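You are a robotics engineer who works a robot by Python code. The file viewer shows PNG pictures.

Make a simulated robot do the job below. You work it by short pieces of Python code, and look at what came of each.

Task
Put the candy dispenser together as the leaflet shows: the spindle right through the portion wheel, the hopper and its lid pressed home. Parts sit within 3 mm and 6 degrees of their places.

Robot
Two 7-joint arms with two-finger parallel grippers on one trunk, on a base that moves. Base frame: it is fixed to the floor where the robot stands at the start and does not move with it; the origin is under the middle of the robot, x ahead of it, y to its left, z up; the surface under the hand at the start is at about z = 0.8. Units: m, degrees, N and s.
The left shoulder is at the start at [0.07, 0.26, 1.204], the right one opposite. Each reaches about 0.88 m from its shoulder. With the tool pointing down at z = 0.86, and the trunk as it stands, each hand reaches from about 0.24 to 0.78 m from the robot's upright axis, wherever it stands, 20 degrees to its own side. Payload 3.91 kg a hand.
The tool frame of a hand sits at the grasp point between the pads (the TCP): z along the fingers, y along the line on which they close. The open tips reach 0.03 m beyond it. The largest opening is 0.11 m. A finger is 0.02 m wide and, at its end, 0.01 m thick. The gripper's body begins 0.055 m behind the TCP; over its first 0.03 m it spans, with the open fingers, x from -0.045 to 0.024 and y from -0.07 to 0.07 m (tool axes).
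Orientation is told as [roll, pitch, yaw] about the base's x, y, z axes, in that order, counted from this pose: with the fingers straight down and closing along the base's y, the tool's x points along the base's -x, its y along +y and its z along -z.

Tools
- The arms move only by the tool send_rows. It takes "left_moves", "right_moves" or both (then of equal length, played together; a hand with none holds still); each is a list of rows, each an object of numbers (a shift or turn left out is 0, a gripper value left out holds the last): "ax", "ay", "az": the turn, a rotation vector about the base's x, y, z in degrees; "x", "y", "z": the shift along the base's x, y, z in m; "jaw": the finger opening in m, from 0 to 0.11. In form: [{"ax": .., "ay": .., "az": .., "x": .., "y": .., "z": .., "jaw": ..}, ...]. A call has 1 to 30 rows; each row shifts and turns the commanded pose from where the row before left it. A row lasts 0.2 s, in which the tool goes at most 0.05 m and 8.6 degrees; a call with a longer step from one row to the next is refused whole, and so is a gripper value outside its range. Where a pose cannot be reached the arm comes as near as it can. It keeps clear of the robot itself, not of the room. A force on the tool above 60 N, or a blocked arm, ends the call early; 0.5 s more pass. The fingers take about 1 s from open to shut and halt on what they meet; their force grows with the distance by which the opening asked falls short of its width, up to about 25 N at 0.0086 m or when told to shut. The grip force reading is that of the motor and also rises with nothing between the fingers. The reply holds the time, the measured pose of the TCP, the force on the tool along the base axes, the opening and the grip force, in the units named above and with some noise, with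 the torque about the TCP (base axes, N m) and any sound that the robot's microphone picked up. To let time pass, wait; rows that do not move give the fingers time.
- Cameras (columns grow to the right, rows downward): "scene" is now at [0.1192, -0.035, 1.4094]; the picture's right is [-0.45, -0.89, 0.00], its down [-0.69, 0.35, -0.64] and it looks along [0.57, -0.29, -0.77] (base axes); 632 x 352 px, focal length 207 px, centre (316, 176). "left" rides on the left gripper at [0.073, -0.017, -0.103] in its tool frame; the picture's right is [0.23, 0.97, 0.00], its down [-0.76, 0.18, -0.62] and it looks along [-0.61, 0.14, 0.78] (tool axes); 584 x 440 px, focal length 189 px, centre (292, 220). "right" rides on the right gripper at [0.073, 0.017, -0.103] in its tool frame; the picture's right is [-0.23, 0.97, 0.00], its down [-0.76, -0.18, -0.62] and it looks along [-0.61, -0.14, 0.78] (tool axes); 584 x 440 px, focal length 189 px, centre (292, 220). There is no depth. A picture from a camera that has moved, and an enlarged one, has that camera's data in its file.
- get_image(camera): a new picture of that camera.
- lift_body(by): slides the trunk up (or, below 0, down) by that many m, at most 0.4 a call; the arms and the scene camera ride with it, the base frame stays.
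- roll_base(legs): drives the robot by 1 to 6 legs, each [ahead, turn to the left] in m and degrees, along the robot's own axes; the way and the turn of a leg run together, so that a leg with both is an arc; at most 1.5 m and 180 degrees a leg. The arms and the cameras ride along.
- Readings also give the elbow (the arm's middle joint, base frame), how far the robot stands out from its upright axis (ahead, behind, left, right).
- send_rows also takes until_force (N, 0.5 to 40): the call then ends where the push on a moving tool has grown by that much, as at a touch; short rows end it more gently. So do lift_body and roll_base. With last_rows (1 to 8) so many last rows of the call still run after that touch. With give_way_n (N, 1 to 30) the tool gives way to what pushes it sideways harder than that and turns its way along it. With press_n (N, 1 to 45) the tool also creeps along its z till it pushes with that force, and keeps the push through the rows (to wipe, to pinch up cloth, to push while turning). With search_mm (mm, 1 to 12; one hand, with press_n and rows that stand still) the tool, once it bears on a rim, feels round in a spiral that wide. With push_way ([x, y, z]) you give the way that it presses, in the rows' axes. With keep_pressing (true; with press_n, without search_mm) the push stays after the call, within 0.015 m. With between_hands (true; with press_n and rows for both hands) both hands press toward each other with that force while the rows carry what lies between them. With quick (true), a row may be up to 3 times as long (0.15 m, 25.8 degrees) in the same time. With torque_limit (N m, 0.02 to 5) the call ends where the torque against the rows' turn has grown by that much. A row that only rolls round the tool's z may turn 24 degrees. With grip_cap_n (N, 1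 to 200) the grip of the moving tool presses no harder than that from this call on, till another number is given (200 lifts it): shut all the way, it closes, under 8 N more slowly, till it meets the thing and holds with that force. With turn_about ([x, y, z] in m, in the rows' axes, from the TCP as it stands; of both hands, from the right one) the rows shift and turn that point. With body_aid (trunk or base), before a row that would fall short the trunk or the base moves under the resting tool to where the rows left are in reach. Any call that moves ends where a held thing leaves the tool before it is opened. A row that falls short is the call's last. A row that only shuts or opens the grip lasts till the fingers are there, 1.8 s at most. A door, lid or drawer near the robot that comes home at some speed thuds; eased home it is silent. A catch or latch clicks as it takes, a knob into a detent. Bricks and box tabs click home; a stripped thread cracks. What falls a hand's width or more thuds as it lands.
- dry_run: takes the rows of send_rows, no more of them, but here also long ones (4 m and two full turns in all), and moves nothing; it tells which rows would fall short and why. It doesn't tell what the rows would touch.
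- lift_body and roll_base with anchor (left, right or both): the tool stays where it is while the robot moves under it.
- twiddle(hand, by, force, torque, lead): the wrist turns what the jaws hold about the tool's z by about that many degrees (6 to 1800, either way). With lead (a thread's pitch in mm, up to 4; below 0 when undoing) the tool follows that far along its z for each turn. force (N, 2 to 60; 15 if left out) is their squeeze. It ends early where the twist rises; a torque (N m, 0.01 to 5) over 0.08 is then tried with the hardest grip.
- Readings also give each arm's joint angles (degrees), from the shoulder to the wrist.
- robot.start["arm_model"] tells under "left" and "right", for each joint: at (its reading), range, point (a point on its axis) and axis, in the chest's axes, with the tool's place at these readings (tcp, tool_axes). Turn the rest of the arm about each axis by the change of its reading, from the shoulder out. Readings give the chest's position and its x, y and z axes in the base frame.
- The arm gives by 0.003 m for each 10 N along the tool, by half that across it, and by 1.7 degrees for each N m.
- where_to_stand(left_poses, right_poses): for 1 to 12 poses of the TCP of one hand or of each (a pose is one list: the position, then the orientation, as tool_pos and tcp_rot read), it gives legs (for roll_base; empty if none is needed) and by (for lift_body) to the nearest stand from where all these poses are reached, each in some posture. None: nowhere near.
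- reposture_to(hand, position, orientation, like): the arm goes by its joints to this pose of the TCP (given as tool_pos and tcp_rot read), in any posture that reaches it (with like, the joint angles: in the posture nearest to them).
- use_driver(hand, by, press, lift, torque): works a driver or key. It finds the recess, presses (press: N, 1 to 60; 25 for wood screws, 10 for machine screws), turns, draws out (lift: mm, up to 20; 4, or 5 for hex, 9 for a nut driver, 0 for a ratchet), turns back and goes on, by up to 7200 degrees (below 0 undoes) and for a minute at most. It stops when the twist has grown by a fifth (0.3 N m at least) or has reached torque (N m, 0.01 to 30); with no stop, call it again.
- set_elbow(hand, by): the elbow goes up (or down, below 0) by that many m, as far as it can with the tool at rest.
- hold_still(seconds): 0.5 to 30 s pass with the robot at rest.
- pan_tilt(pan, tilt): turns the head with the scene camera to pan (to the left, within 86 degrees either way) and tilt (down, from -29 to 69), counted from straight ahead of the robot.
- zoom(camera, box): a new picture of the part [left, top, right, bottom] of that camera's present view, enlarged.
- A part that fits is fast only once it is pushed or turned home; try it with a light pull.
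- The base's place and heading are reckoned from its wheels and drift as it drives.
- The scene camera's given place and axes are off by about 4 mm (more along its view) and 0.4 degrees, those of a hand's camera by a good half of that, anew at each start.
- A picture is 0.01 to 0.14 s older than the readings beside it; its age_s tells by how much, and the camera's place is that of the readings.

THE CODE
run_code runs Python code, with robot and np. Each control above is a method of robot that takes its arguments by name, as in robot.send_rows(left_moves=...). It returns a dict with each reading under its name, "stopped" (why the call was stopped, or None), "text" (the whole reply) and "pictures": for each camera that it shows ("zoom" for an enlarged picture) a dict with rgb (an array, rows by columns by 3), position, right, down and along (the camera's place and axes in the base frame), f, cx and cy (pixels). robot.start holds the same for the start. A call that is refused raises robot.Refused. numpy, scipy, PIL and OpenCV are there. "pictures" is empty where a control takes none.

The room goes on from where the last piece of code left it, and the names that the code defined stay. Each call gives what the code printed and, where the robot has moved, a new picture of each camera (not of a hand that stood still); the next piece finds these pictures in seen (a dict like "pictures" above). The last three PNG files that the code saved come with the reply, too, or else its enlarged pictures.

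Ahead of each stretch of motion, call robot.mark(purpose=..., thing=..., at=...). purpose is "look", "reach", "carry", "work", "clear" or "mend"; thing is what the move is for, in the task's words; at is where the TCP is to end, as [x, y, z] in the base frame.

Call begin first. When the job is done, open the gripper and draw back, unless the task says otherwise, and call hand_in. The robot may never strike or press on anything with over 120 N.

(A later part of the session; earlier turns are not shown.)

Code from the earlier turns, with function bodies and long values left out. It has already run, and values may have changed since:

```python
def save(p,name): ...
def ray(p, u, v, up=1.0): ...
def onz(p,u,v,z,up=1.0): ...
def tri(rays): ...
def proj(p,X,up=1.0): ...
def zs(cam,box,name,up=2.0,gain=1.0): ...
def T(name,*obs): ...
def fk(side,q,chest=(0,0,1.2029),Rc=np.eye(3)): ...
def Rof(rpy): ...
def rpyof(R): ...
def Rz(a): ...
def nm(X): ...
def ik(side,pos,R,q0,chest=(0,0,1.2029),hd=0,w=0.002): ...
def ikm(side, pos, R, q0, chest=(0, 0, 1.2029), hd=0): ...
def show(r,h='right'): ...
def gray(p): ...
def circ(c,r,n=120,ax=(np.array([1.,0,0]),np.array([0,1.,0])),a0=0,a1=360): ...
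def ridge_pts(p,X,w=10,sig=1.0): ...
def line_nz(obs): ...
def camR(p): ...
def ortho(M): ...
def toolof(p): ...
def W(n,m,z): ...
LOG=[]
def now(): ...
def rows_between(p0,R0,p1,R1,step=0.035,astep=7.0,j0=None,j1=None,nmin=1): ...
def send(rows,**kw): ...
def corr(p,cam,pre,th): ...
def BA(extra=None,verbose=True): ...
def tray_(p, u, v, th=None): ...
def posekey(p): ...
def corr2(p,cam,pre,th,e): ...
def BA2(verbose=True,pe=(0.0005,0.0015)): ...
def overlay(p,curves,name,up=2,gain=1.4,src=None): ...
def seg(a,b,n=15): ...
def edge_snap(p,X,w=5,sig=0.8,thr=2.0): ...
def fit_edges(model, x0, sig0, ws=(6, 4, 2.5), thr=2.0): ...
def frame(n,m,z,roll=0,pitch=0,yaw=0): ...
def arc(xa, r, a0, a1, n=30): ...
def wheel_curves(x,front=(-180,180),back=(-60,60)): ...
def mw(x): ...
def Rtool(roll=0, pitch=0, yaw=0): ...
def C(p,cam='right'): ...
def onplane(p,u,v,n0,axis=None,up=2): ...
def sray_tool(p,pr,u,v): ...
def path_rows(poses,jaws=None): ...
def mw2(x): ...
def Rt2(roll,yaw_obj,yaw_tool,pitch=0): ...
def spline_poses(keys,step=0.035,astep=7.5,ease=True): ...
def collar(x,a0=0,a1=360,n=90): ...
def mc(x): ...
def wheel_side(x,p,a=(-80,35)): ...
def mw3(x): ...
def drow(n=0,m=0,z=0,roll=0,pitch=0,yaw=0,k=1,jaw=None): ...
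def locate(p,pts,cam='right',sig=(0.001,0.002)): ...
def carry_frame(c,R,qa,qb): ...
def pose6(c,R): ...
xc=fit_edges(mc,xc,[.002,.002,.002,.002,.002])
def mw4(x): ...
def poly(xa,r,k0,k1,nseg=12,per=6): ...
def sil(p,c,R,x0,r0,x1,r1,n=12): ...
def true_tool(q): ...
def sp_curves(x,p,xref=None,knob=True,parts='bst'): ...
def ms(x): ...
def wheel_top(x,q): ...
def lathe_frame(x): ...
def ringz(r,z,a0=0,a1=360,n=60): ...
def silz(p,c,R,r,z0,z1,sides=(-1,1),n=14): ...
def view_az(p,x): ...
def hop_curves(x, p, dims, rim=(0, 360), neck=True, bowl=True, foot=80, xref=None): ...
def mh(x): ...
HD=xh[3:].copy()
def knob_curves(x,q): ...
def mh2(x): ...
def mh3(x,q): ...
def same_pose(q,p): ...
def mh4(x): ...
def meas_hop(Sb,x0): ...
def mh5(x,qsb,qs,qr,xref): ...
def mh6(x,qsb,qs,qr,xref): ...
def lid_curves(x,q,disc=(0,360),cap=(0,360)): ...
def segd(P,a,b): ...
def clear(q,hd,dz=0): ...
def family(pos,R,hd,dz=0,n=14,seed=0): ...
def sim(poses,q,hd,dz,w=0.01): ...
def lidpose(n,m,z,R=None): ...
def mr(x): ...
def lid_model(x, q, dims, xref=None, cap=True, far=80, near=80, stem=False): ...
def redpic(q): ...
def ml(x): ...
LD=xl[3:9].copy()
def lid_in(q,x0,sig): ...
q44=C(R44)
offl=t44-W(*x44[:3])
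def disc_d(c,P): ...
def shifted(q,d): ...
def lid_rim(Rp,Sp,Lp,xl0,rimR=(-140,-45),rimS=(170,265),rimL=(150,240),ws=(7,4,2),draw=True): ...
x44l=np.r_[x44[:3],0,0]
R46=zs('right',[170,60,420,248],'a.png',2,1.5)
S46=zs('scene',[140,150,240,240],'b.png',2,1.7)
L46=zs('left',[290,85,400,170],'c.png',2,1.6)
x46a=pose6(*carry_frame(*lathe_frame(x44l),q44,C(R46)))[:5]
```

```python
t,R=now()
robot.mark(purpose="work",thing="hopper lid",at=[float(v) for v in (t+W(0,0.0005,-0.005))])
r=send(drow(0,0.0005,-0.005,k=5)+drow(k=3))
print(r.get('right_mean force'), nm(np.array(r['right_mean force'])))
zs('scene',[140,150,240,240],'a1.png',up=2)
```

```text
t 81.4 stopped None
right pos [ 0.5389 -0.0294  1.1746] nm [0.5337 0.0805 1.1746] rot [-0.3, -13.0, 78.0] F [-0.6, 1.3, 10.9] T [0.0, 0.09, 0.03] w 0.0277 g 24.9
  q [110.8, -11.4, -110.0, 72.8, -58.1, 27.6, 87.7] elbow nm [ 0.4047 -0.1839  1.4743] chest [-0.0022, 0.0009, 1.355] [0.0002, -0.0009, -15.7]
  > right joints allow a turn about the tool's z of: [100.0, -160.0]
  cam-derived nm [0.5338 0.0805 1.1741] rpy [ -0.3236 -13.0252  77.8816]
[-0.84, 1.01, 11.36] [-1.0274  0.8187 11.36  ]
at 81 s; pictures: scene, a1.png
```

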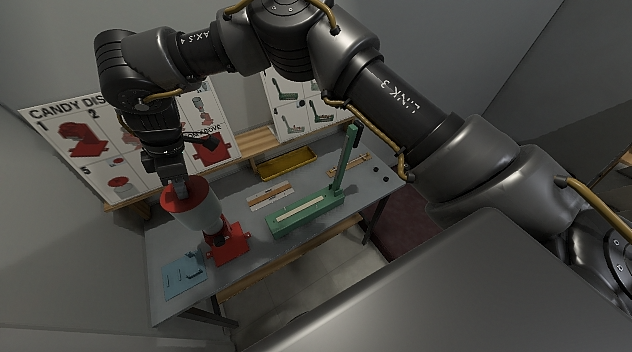

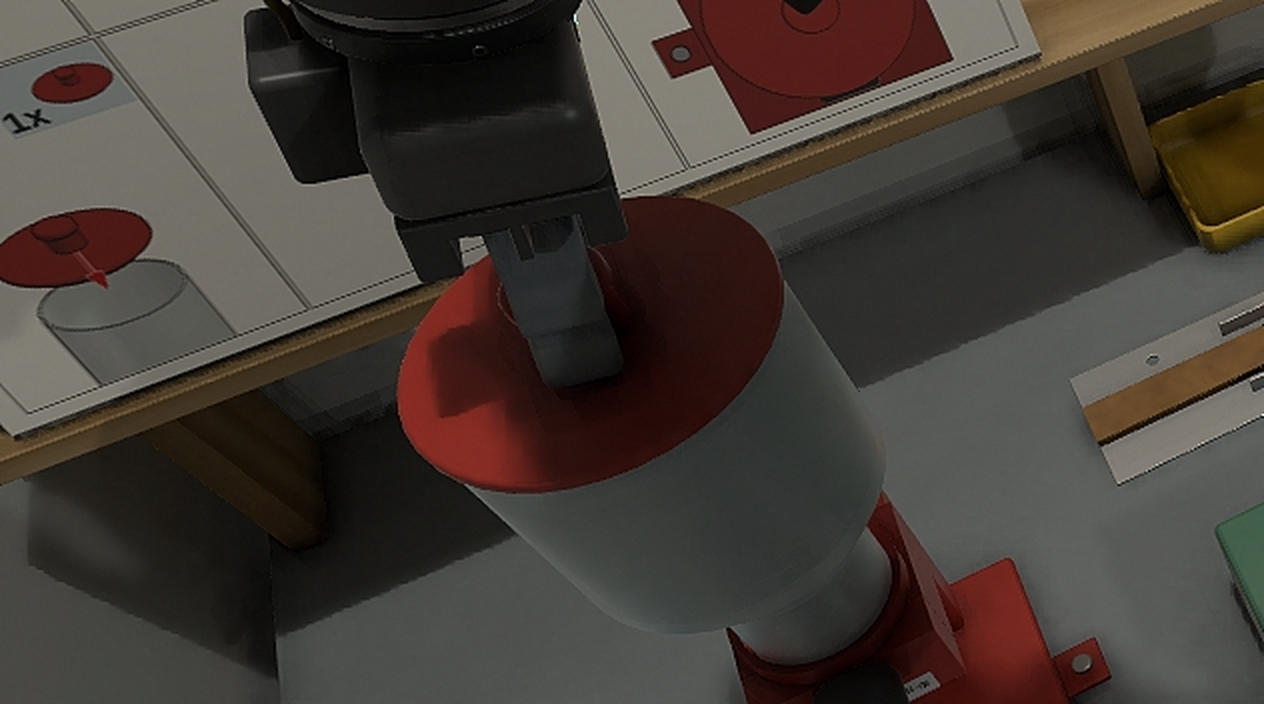

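```python
t,R=now()
robot.mark(purpose="work",thing="hopper lid",at=[float(v) for v in (t+W(0,0,-0.002))])
r=send(drow(0,0.0005,-0.0045,k=4)+drow(k=3))
print(r.get('right_mean force'), nm(np.array(r['right_mean force'])))
zs('scene',[140,150,240,240],'a1.png',up=2)
```

```text
t 82.9 stopped None
right pos [ 0.5388 -0.0293  1.1745] nm [0.5335 0.0806 1.1745] rot [-0.4, -13.2, 78.0] F [0.3, -2.4, 20.6] T [0.05, 0.04, 0.04] w 0.0277 g 24.8
  q [110.6, -11.4, -110.0, 72.6, -58.1, 27.4, 87.6] elbow nm [ 0.4038 -0.184   1.4746] chest [-0.0025, -0.0004, 1.3556] [0.0002, -0.0009, -15.8]
  > right joints allow a turn about the tool's z of: [100.0, -150.0]
  cam-derived nm [0.5333 0.0821 1.1734] rpy [ -0.3662 -13.1686  77.8931]
[-0.18, -1.93, 21.13] [ 0.2151 -1.9264 21.13  ]
at 83 s; pictures: scene, a1.png
```

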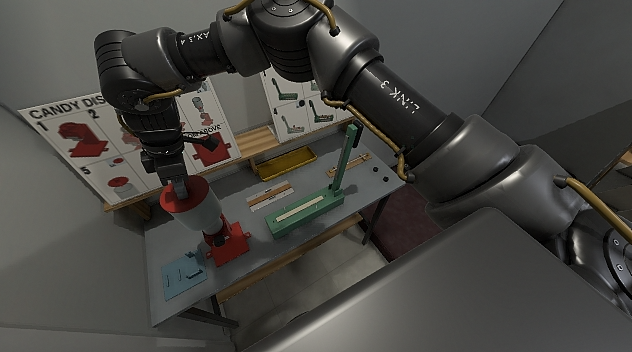

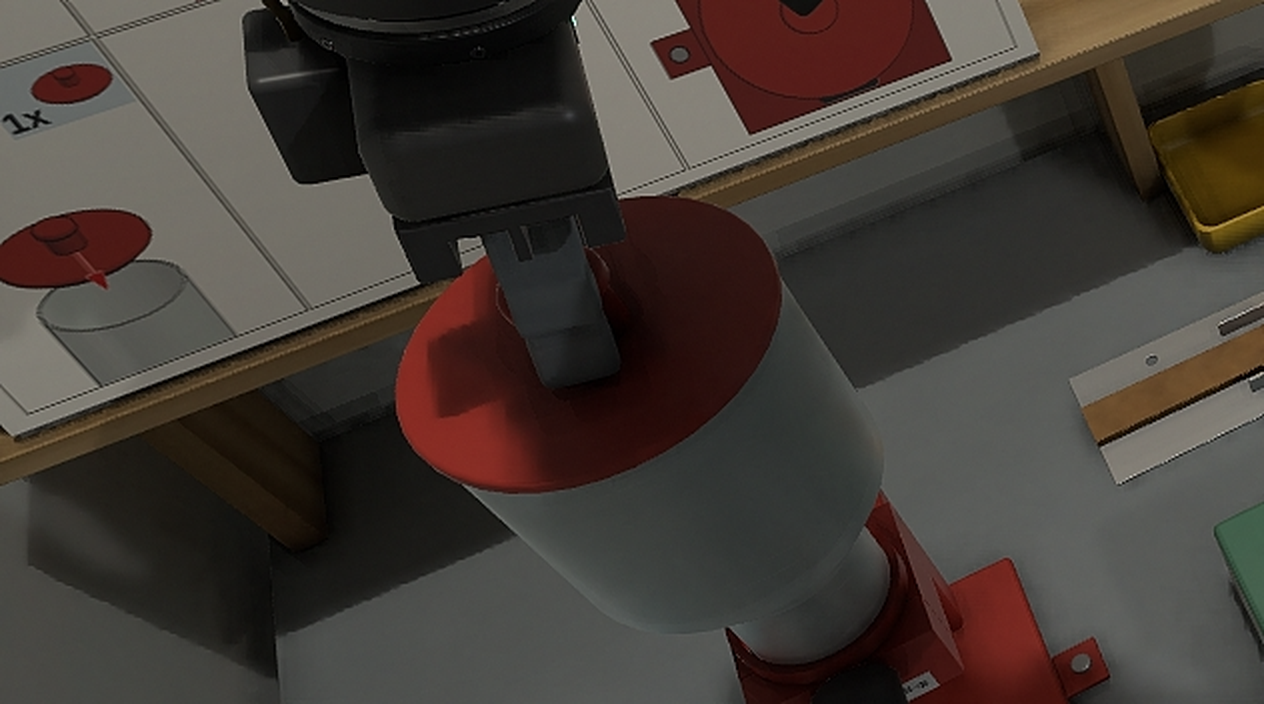

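```python
t,R=now()
robot.mark(purpose="work",thing="hopper lid",at=[float(v) for v in (t+W(0,0,0.002))])
r=send(drow(0,-0.001,-(-0.0112),k=7)+drow(k=4))
print(r.get('right_mean force'), nm(np.array(r['right_mean force'])))
zs('scene',[140,150,240,240],'a1.png',up=2)
```

```text
t 85.2 stopped None
right pos [ 0.5412 -0.0292  1.1757] nm [0.5359 0.0812 1.1757] rot [-0.2, -12.9, 78.0] F [0.1, 0.7, -2.9] T [-0.01, 0.0, 0.01] w 0.0277 g 25.4
  q [110.9, -11.6, -109.9, 72.5, -58.5, 27.7, 87.6] elbow nm [ 0.4036 -0.1838  1.4754] chest [0.0004, -0.0001, 1.3555] [0.0002, -0.0009, -15.8]
  > right joints allow a turn about the tool's z of: [100.0, -160.0]
  cam-derived nm [0.5348 0.0802 1.1747] rpy [ -0.2306 -12.7955  77.9231]
[0.24, 0.03, -1.93] [ 0.2289  0.078  -1.93  ]
at 85 s; pictures: scene, left, a1.png
```

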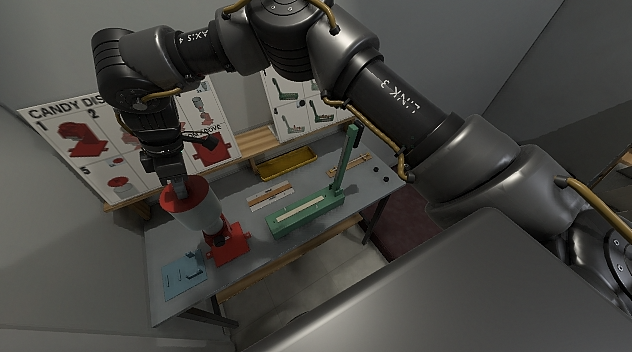

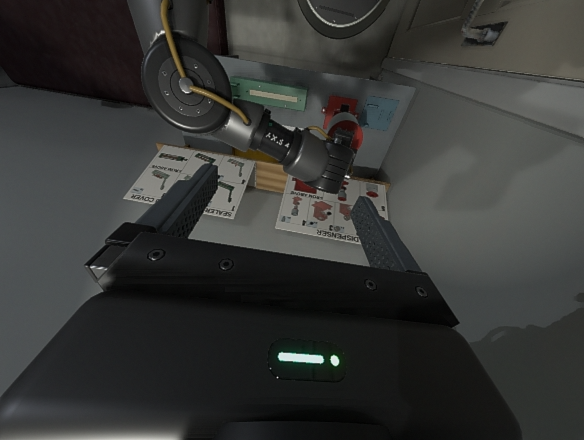

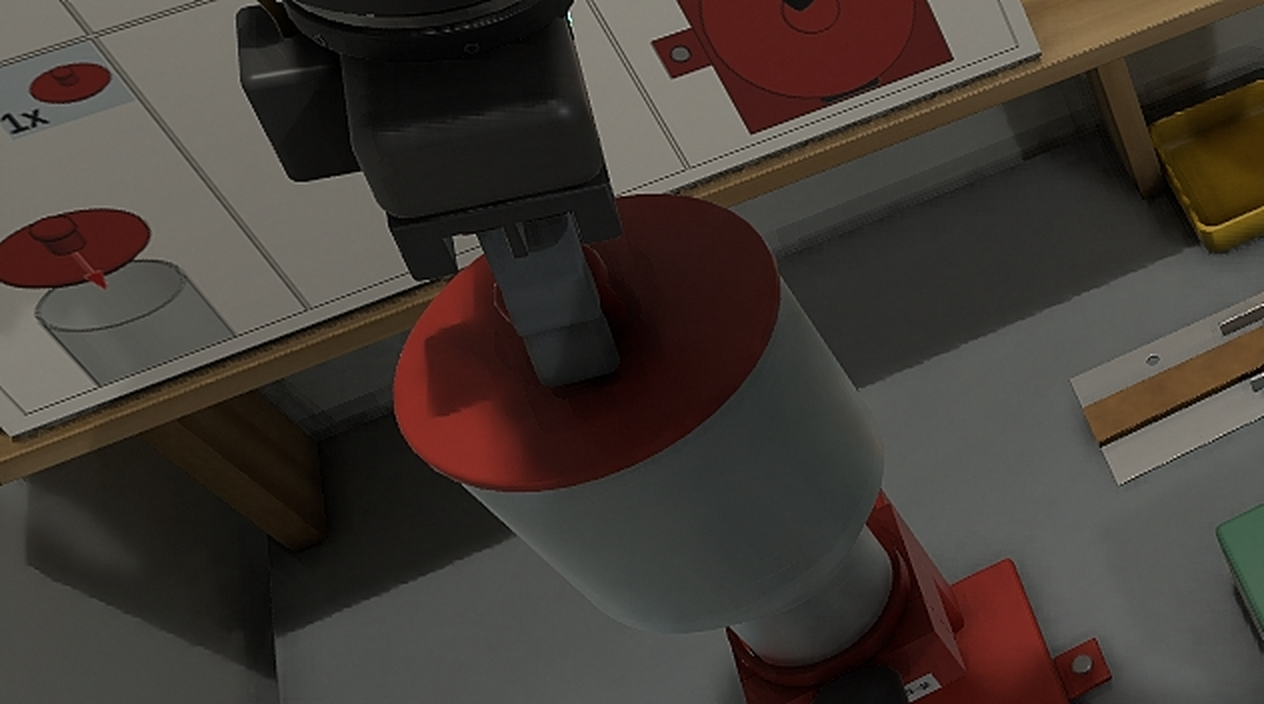

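```python
for r,p in LOG[-22:]:
    print(r['clock'], np.round(nm(np.array(r['right_tool_pos'])),4), 'F',r['right_contact_force'], 'mean',r.get('right_mean force'),'T',r['right_torque'], 'w',r['right_width'], [l for l in r['text'].split('\n') if 'heard' in l])
zs('scene',[192,215,238,250],'a1.png',up=2,gain=1.8)
zs('right',[230,20,370,125],'a2.png',up=2,gain=1.6)
```

```text
36.1 [0.4571 0.0852 0.9602] F [0.7, 0.1, -0.3] mean None T [0.0, 0.0, -0.02] w 0.0327 []
39.5 [0.4872 0.086  0.9607] F [-3.3, 0.5, 0.0] mean None T [0.02, 0.08, -0.06] w 0.0327 []
40.1 [0.4872 0.086  0.9607] F [-6.1, 0.7, -0.7] mean None T [0.0, 0.11, -0.06] w 0.0327 []
41.6 [0.4838 0.0855 0.9977] F [0.5, -0.9, 1.2] mean None T [0.02, -0.01, 0.01] w 0.0458 []
43.6 [0.6371 0.1803 1.0374] F [0.1, 0.6, -0.4] mean None T [0.0, 0.02, -0.02] w 0.0197 []
45.2 [0.637  0.176  1.0173] F [-0.3, -0.1, 0.0] mean None T [-0.01, 0.0, -0.03] w 0.0197 []
47.6 [0.6376 0.1798 0.9762] F [-0.4, 0.8, -1.1] mean None T [0.0, -0.01, 0.01] w 0.0118 []
48.7 [0.638  0.1798 0.9763] F [0.6, -0.4, -0.4] mean [0.2, 0.05, -0.07] T [-0.03, 0.05, -0.03] w 0.0041 []
52.0 [0.4981 0.0489 1.1449] F [0.3, 0.3, -1.4] mean None T [-0.06, 0.07, 0.0] w 0.0041 []
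52.9 [0.4988 0.0499 1.1326] F [-0.4, 0.1, -0.7] mean None T [-0.05, 0.08, 0.02] w 0.0041 []
55.6 [0.4969 0.0498 1.1235] F [1.7, 1.9, 2.9] mean None T [-0.08, 0.15, 0.03] w 0.0041 ['heard: snap']
56.6 [0.4968 0.0497 1.1235] F [4.4, -0.2, 8.2] mean [3.62, -0.56, 8.73] T [-0.47, -0.03, 0.01] w 0.0041 []
57.7 [0.4964 0.0493 1.1232] F [0.1, 0.7, -0.4] mean None T [0.01, -0.03, 0.01] w 0.0164 []
66.1 [ 0.4993 -0.5227  0.8963] F [-0.2, 0.7, 0.3] mean None T [0.01, -0.02, -0.01] w 0.0499 []
68.8 [ 0.4966 -0.5118  0.8473] F [-0.1, -0.3, -0.3] mean None T [-0.01, -0.02, -0.02] w 0.0499 []
69.9 [ 0.4969 -0.5122  0.8471] F [0.1, 0.7, 0.8] mean [-0.1, 0.22, 0.37] T [0.01, -0.03, 0.02] w 0.0277 []
75.6 [0.5339 0.0834 1.2037] F [-0.2, -0.7, -0.7] mean None T [0.02, 0.01, -0.01] w 0.0277 []
76.8 [0.5353 0.0811 1.1873] F [0.3, -0.7, 0.1] mean None T [-0.02, -0.02, -0.03] w 0.0277 []
79.7 [0.5341 0.0811 1.1762] F [-0.4, 0.4, 0.8] mean None T [0.06, 0.05, 0.01] w 0.0277 ['heard: snap, pop']
81.4 [0.5337 0.0805 1.1746] F [-0.6, 1.3, 10.9] mean [-0.84, 1.01, 11.36] T [0.0, 0.09, 0.03] w 0.0277 []
82.9 [0.5335 0.0806 1.1745] F [0.3, -2.4, 20.6] mean [-0.18, -1.93, 21.13] T [0.05, 0.04, 0.04] w 0.0277 []
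85.2 [0.5359 0.0812 1.1757] F [0.1, 0.7, -2.9] mean [0.24, 0.03, -1.93] T [-0.01, 0.0, 0.01] w 0.0277 []
at 85 s; pictures: a1.png, a2.png
```

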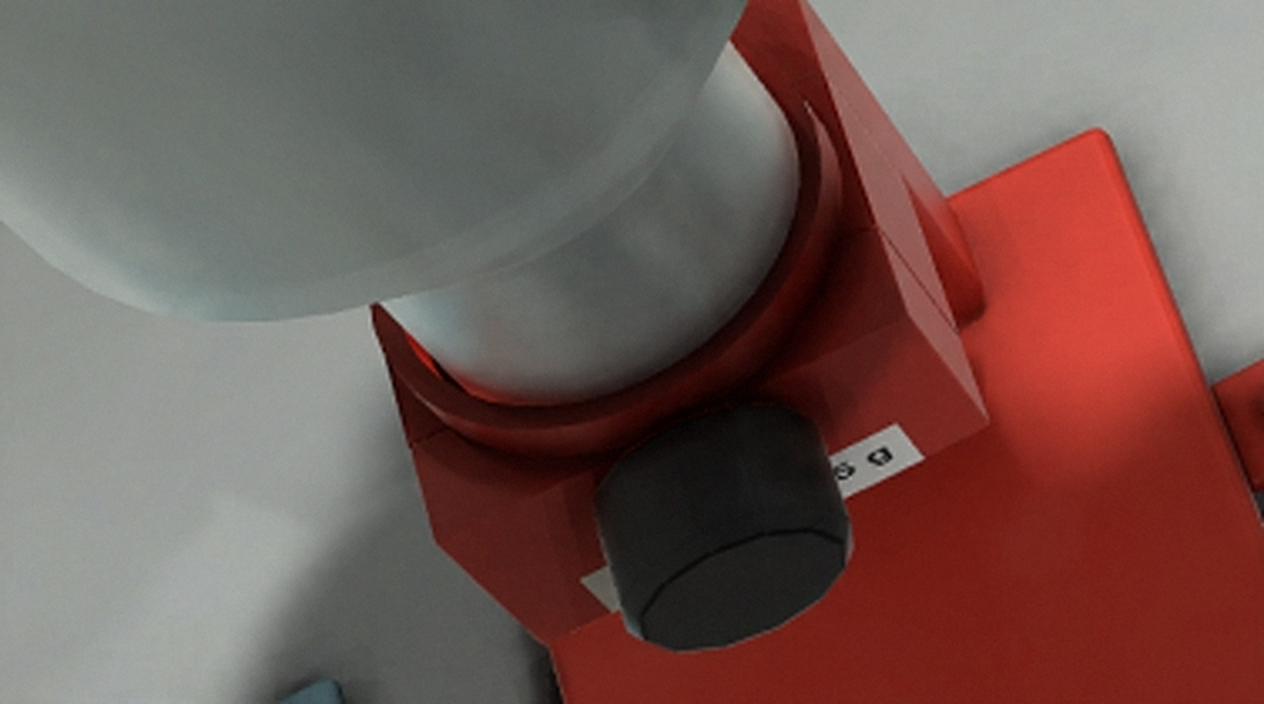

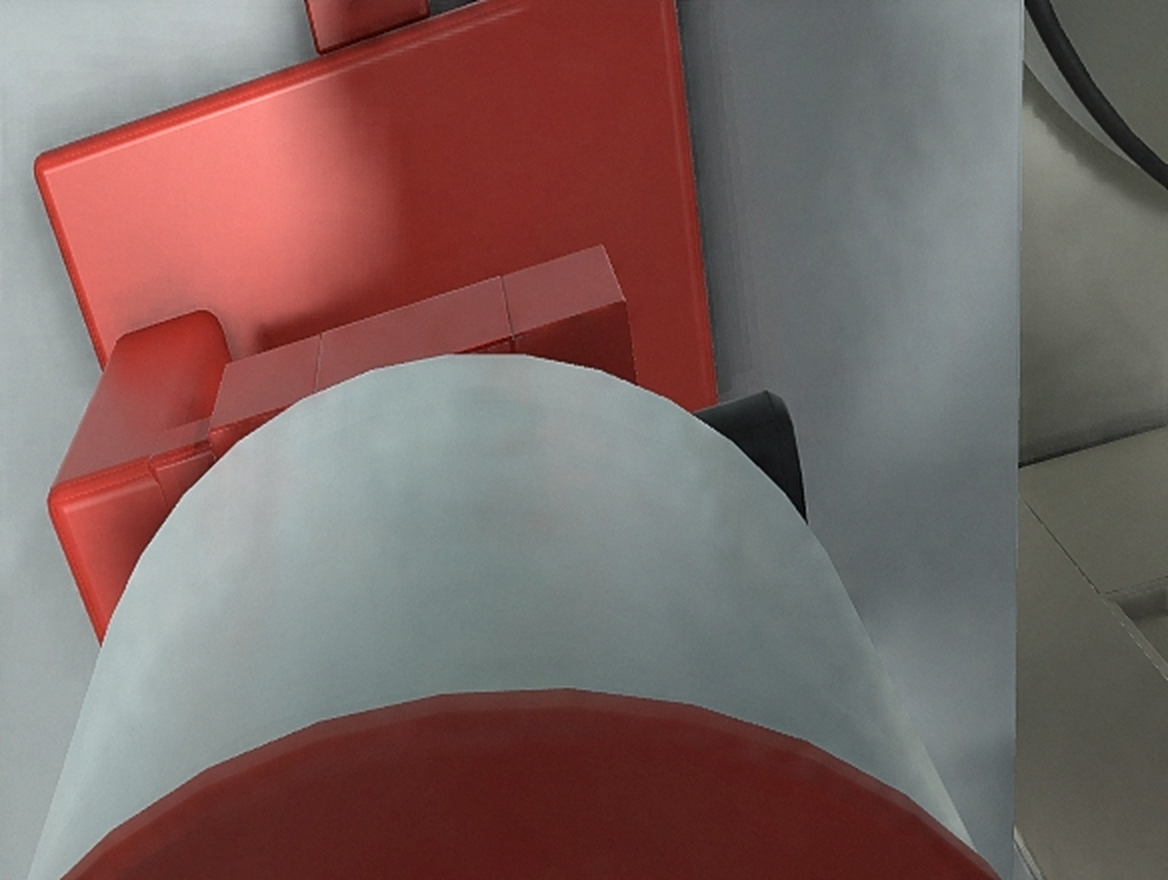

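```python
b0=zs('scene',[192,215,238,250],'a0.png',up=2,gain=1.8)
c0=zs('scene',[140,150,240,240],'a0.png',up=2)
t,R=now()
robot.mark(purpose="work",thing="hopper lid",at=[float(v) for v in (t+W(0,0,0.001))])
r=send(drow(0,0,0.0014,k=2)+drow(k=5))
print(r.get('right_mean force'), nm(np.array(r['right_mean force'])))
b1=zs('scene',[192,215,238,250],'a1.png',up=2,gain=1.8)
c1=zs('scene',[140,150,240,240],'a2.png',up=2)
```

```text
t 86.7 stopped None
right pos [ 0.5395 -0.029   1.1776] nm [0.5342 0.081  1.1776] rot [-0.2, -12.9, 78.1] F [-0.9, 1.0, -1.5] T [0.07, -0.05, 0.0] w 0.0277 g 25.4
  q [111.0, -11.3, -109.7, 72.8, -58.6, 27.7, 87.6] elbow nm [ 0.4019 -0.1852  1.4778] chest [0.0003, -0.0001, 1.3555] [0.0002, -0.0009, -15.7]
  > right joints allow a turn about the tool's z of: [100.0, -160.0]
  cam-derived nm [0.5339 0.0807 1.1759] rpy [ -0.2717 -12.8873  77.9946]
[0.32, 0.32, -1.68] [ 0.2485  0.3782 -1.68  ]
at 87 s; pictures: scene, a0.png, a1.png, a2.png
```

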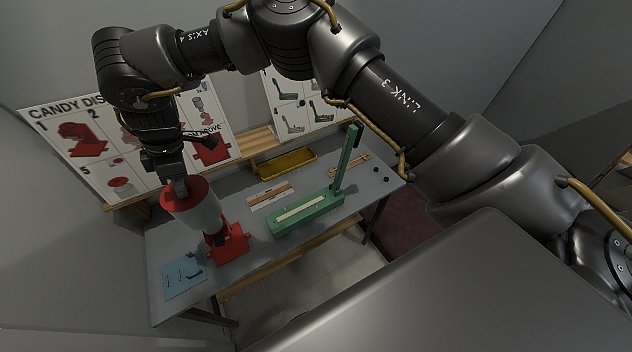

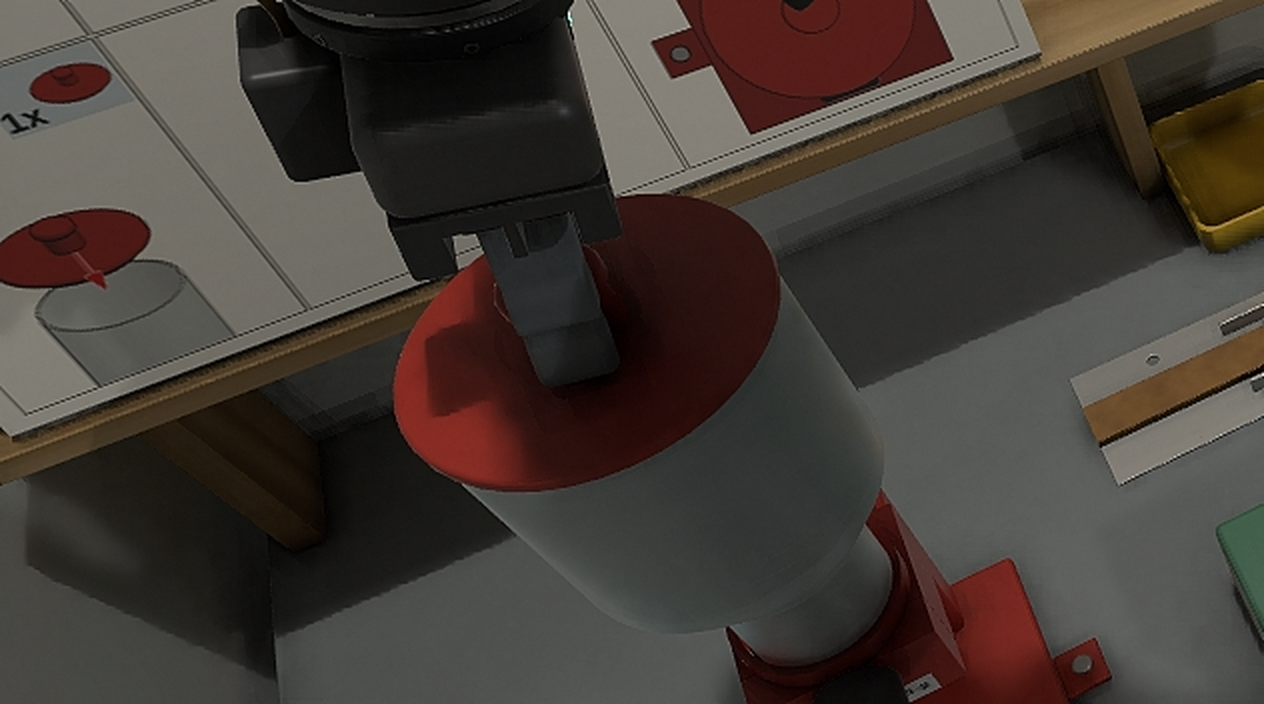

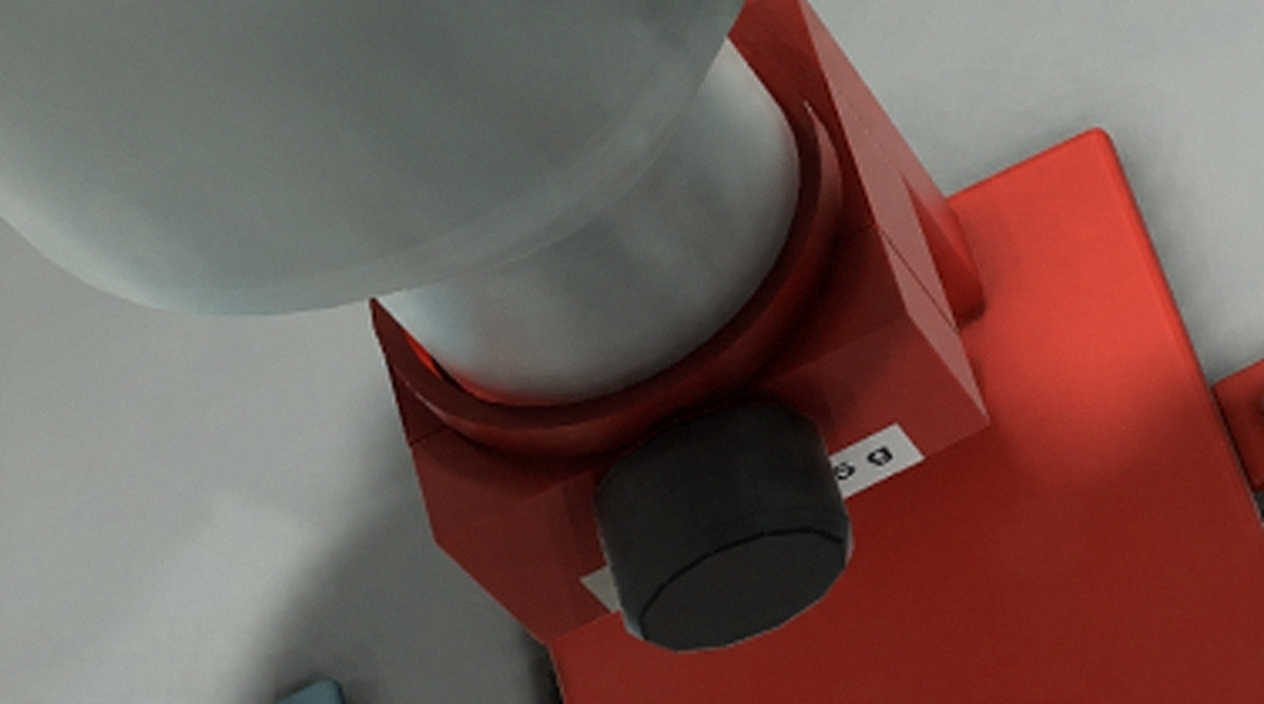

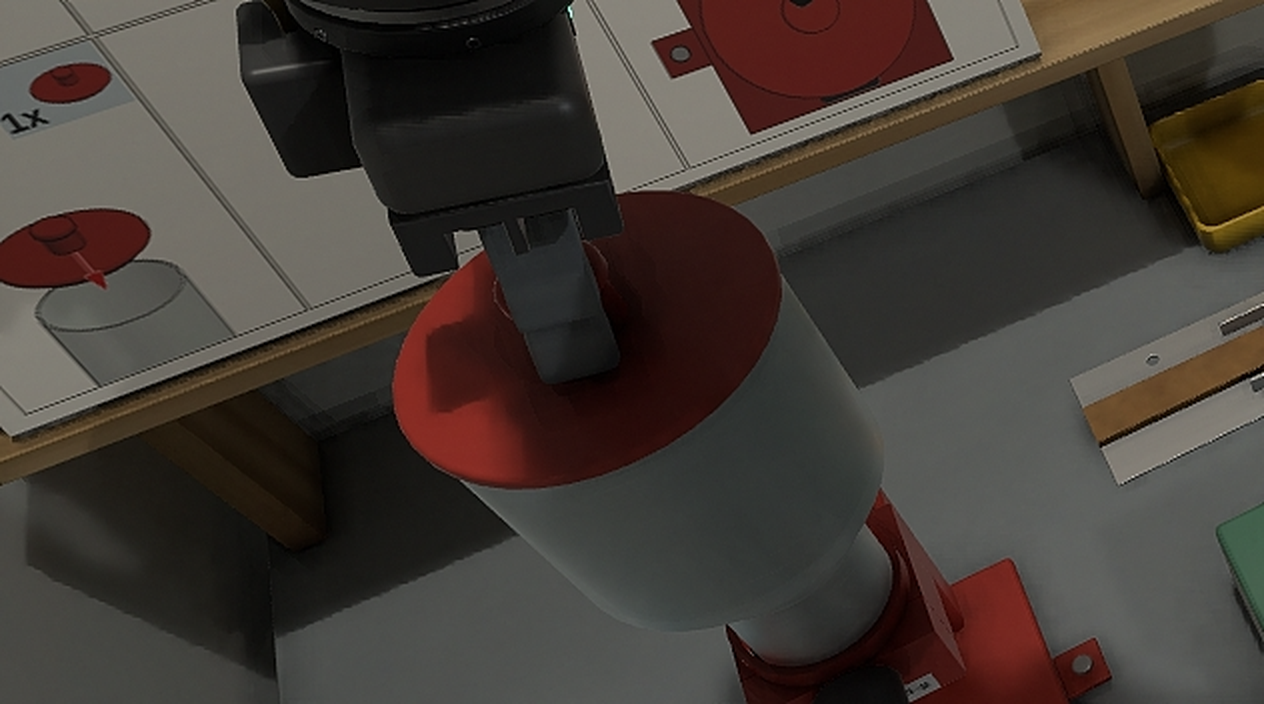

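```python
Sb=zs('scene',[185,205,245,250],'t.png',up=1)
Sw=zs('scene',[140,150,240,250],'t.png',up=1)
q=C(Sb,'scene')
xcv=fit_edges(lambda x:[(q,X) for X in collar(np.r_[x[:2],xc[2:]],105,255,50)],[0.5341,0.086],[.002,.002],ws=(7,4,2))
print('collar as seen',xcv)
q=dict(q); q['position']=q['position']+W(0.5341-xcv[0],0.0861-xcv[1],0)
qw=same_pose(q,C(Sw,'scene'))
x0=np.r_[0.5341,0.0861,0.950,0,0]
def mh7(x):
    c,R=lathe_frame(x)
    out=[(q,c+X@R.T) for X in silz(q,c,R,HD[3],0.012,0.035,n=10)]
    out+=[(qw,c+X@R.T) for X in silz(qw,c,R,HD[0],0.10,0.175)]
    az=view_az(qw,x0)
    out+=[(redpic(qw),c+X@R.T) for X in [ringz(LD[0],HD[2],az-70,az+70,40),ringz(LD[0],HD[2]+LD[1]-0.0005,az+100,az+160,16),ringz(LD[0],HD[2]+LD[1]-0.0005,az-140,az-95,12)]]
    return out
x50=fit_edges(mh7,x0,[.002,.002,.003,1,1],ws=(7,4,2))
print(x50)
M=mh7(x50)
overlay(q,[X for p,X in M]+[(X,(0,255,255)) for X in collar(np.r_[0.5341,0.0861,xc[2:]],105,255,50)],'a.png',gain=1.8)
overlay(qw,[X for p,X in M],'b.png',gain=1.6)
```

```text
n 97 median px 0.23809906438918182
collar as seen [0.535  0.0852]
n 116 median px 0.19157764842192246
[ 0.5317  0.0846  0.9507 -0.1544  0.8305]
at 87 s; pictures: t.png, a.png, b.png
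```

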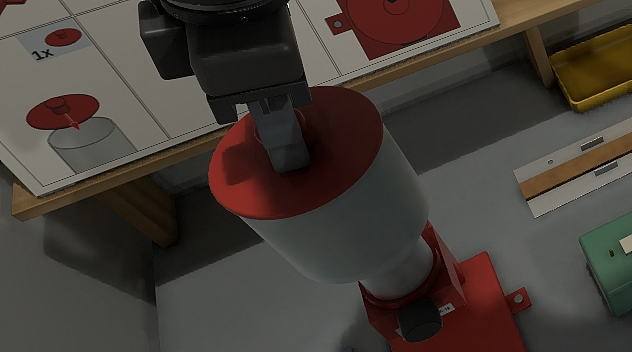

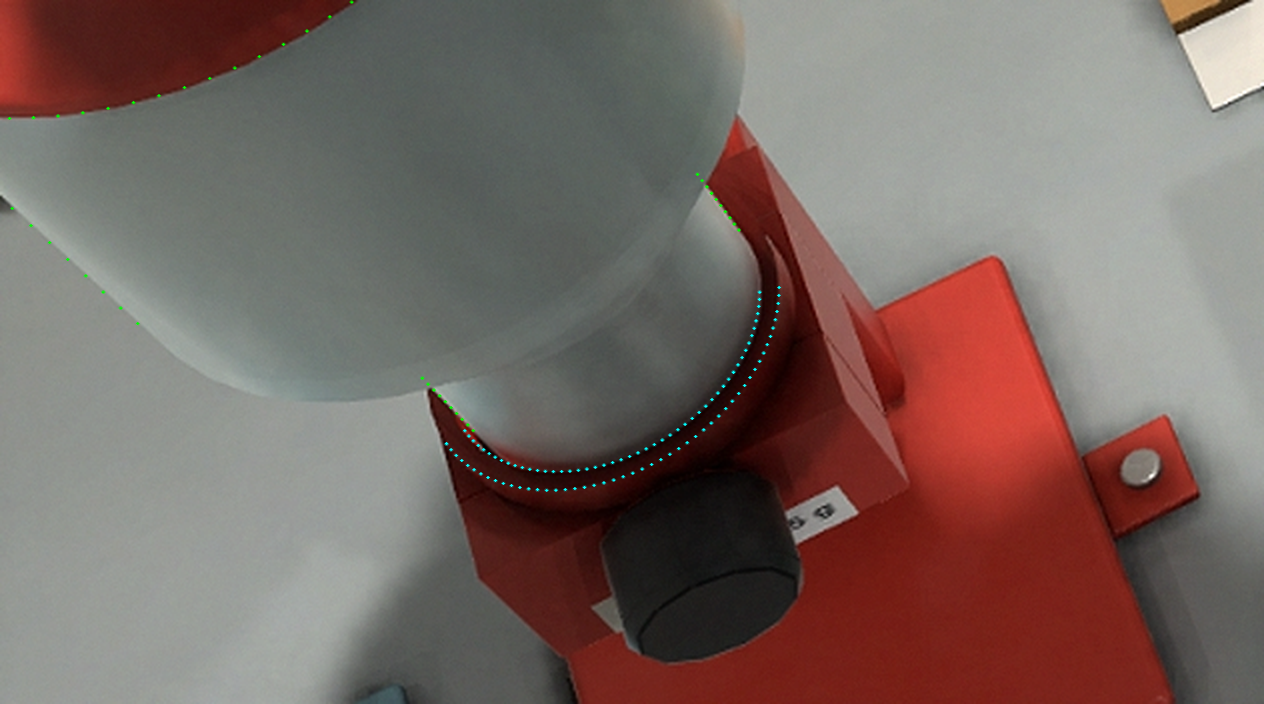

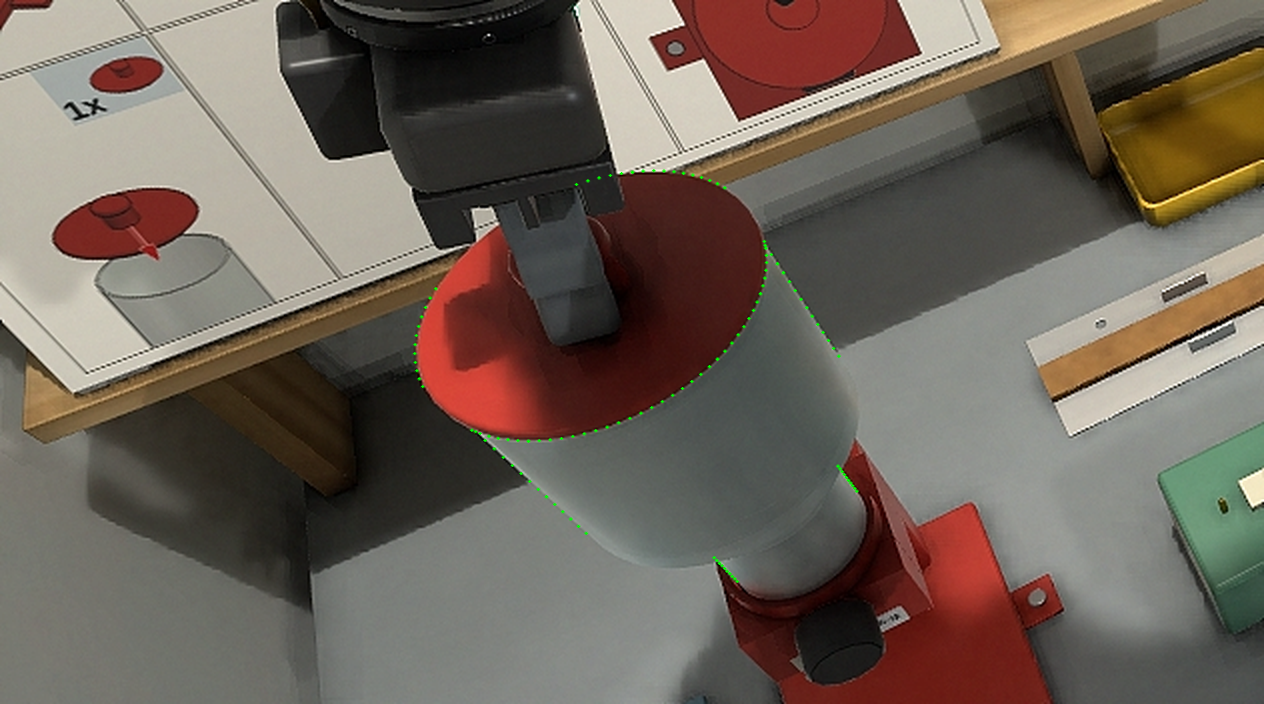

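```python
t,R=now()
robot.mark(purpose="mend",thing="hopper",at=[float(v) for v in (t+W(0,0.0008,0.018))])
r=send(drow(0,0,0.002,k=1)+drow(0,0.0008,0.014,k=4)+drow(0,0,0.002,k=1))
Sb=zs('scene',[185,205,245,250],'t.png',up=1)
Sw=zs('scene',[140,145,240,245],'t.png',up=1)
q,xf=meas_hop(Sb,np.r_[0.5341,0.086,0.968])
print('foot',xf)
overlay(q,hop_curves(np.r_[xf,0,0],q,HD,rim=None,bowl=False)+[(X,(0,255,255)) for X in collar(np.r_[0.5341,0.0861,xc[2:]],105,255,50)],'a.png',gain=1.8)
zs('scene',[192,215,238,250],'a1.png',up=2,gain=1.8)
zs('right',[170,20,420,248],'a3.png',up=2,gain=1.4)
```

```text
t 88.3 stopped None
right pos [ 0.5408 -0.0272  1.1965] nm [0.5351 0.083  1.1965] rot [-0.2, -12.9, 78.1] F [0.2, 0.4, -1.1] T [-0.02, 0.0, -0.01] w 0.0277 g 25.1
  q [112.8, -11.6, -108.9, 71.9, -59.8, 29.7, 87.2] elbow nm [ 0.3999 -0.183   1.4874] chest [0.0003, -0.0002, 1.3555] [0.0002, -0.0009, -15.7]
  > right joints allow a turn about the tool's z of: [90.0, -160.0]
  cam-derived nm [0.5336 0.0828 1.1958] rpy [ -0.1579 -12.7653  78.0122]
n 97 median px 0.20459965065311236
n 50 median px 0.18538549913187802
foot [0.5342 0.0863 0.968 ]
at 88 s; pictures: scene, right, a.png, a1.png, a3.png
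```

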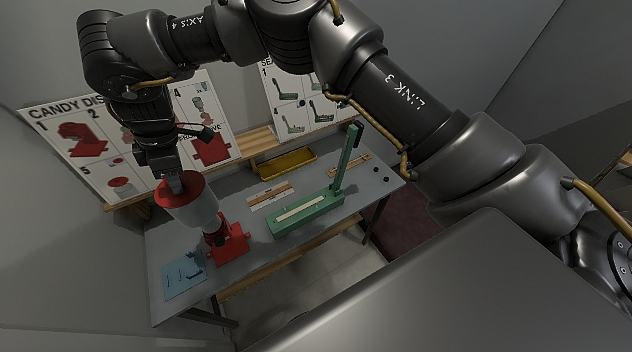

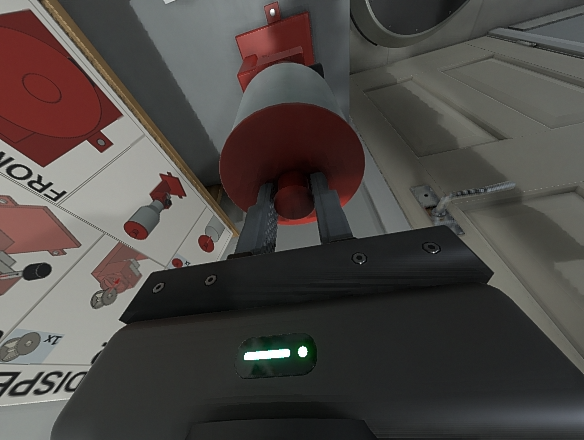

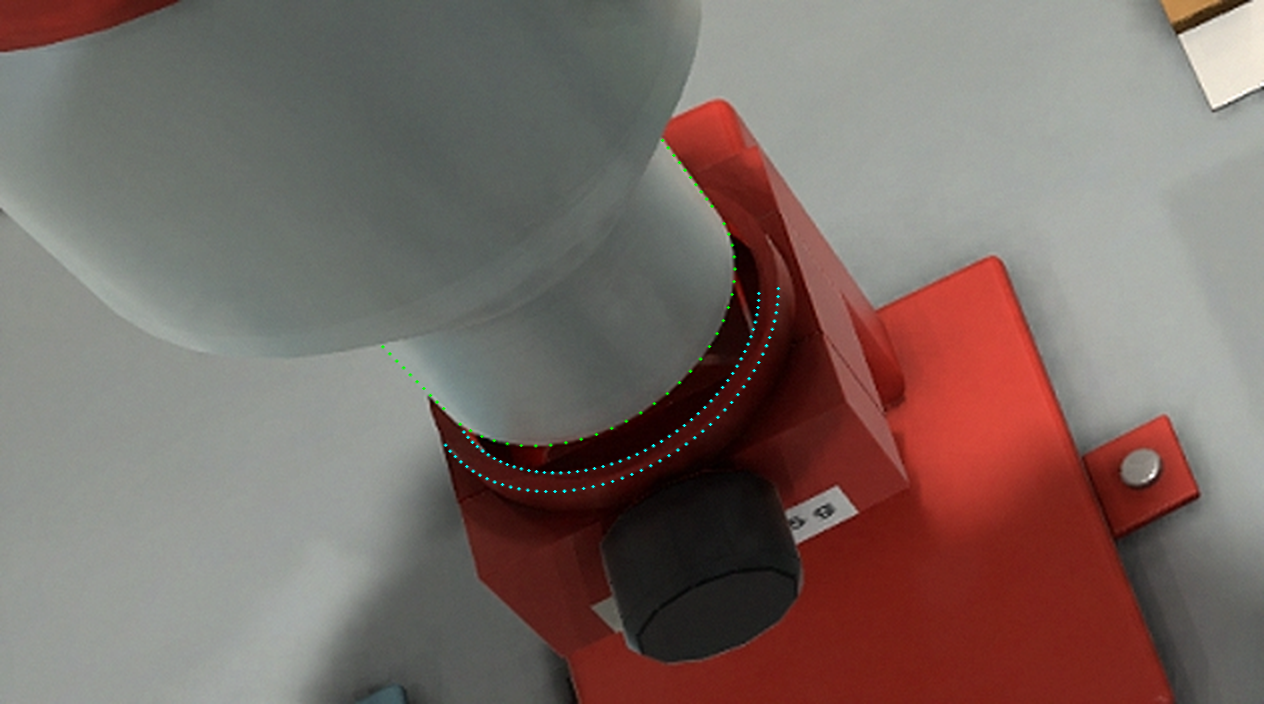

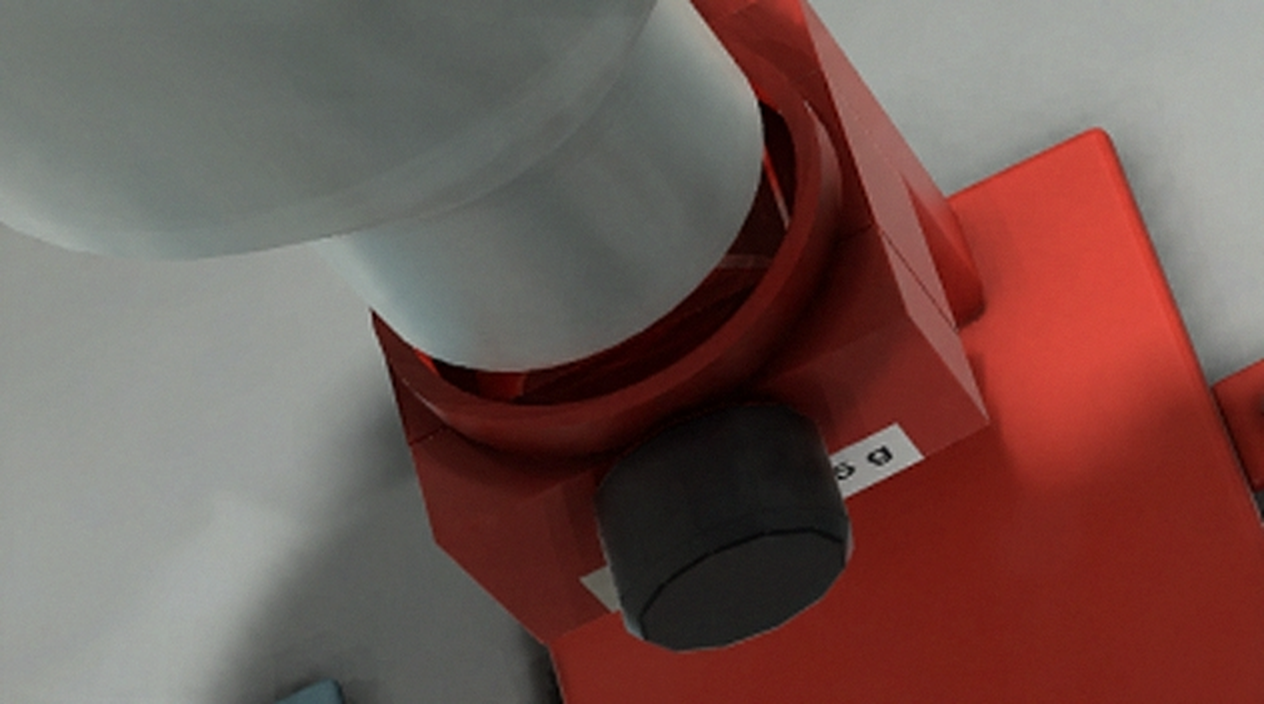

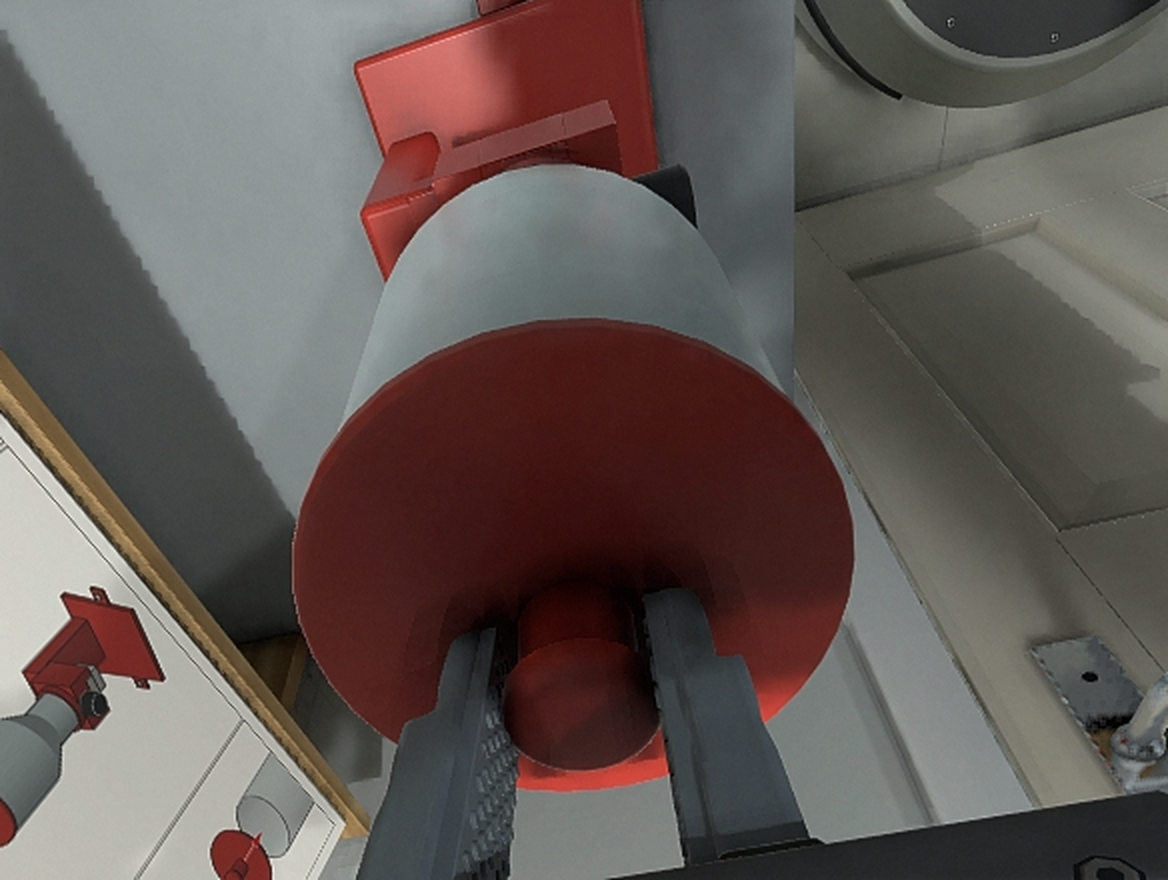

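```python
t,R=now()
robot.mark(purpose="mend",thing="hopper",at=[float(v) for v in (t+W(0,0,-0.0193))])
r=send(drow(0,0.0003,-0.016,k=5)+drow(0,0,-0.0033,k=2)+drow(k=2),until_force=4)
print(r.get('right_mean force'))
zs('scene',[192,215,238,250],'a1.png',up=2,gain=1.8)
zs('scene',[140,150,240,240],'a2.png',up=2)
```

```text
t 90.3 stopped None
right pos [ 0.5389 -0.0287  1.1757] nm [0.5335 0.0812 1.1757] rot [-0.2, -12.9, 78.1] F [0.7, 0.2, -0.7] T [-0.04, -0.04, 0.0] w 0.0277 g 24.9
  q [110.6, -11.6, -109.4, 72.2, -59.1, 27.6, 87.2] elbow nm [ 0.4025 -0.1811  1.4742] chest [0.0003, -0.0003, 1.3555] [0.0002, -0.0009, -15.7]
  > right joints allow a turn about the tool's z of: [100.0, -150.0]
  cam-derived nm [0.5333 0.0828 1.1738] rpy [ -0.2046 -12.7874  77.9113]
[-0.05, -0.19, -1.78]
at 90 s; pictures: scene, right, a1.png, a2.png
```

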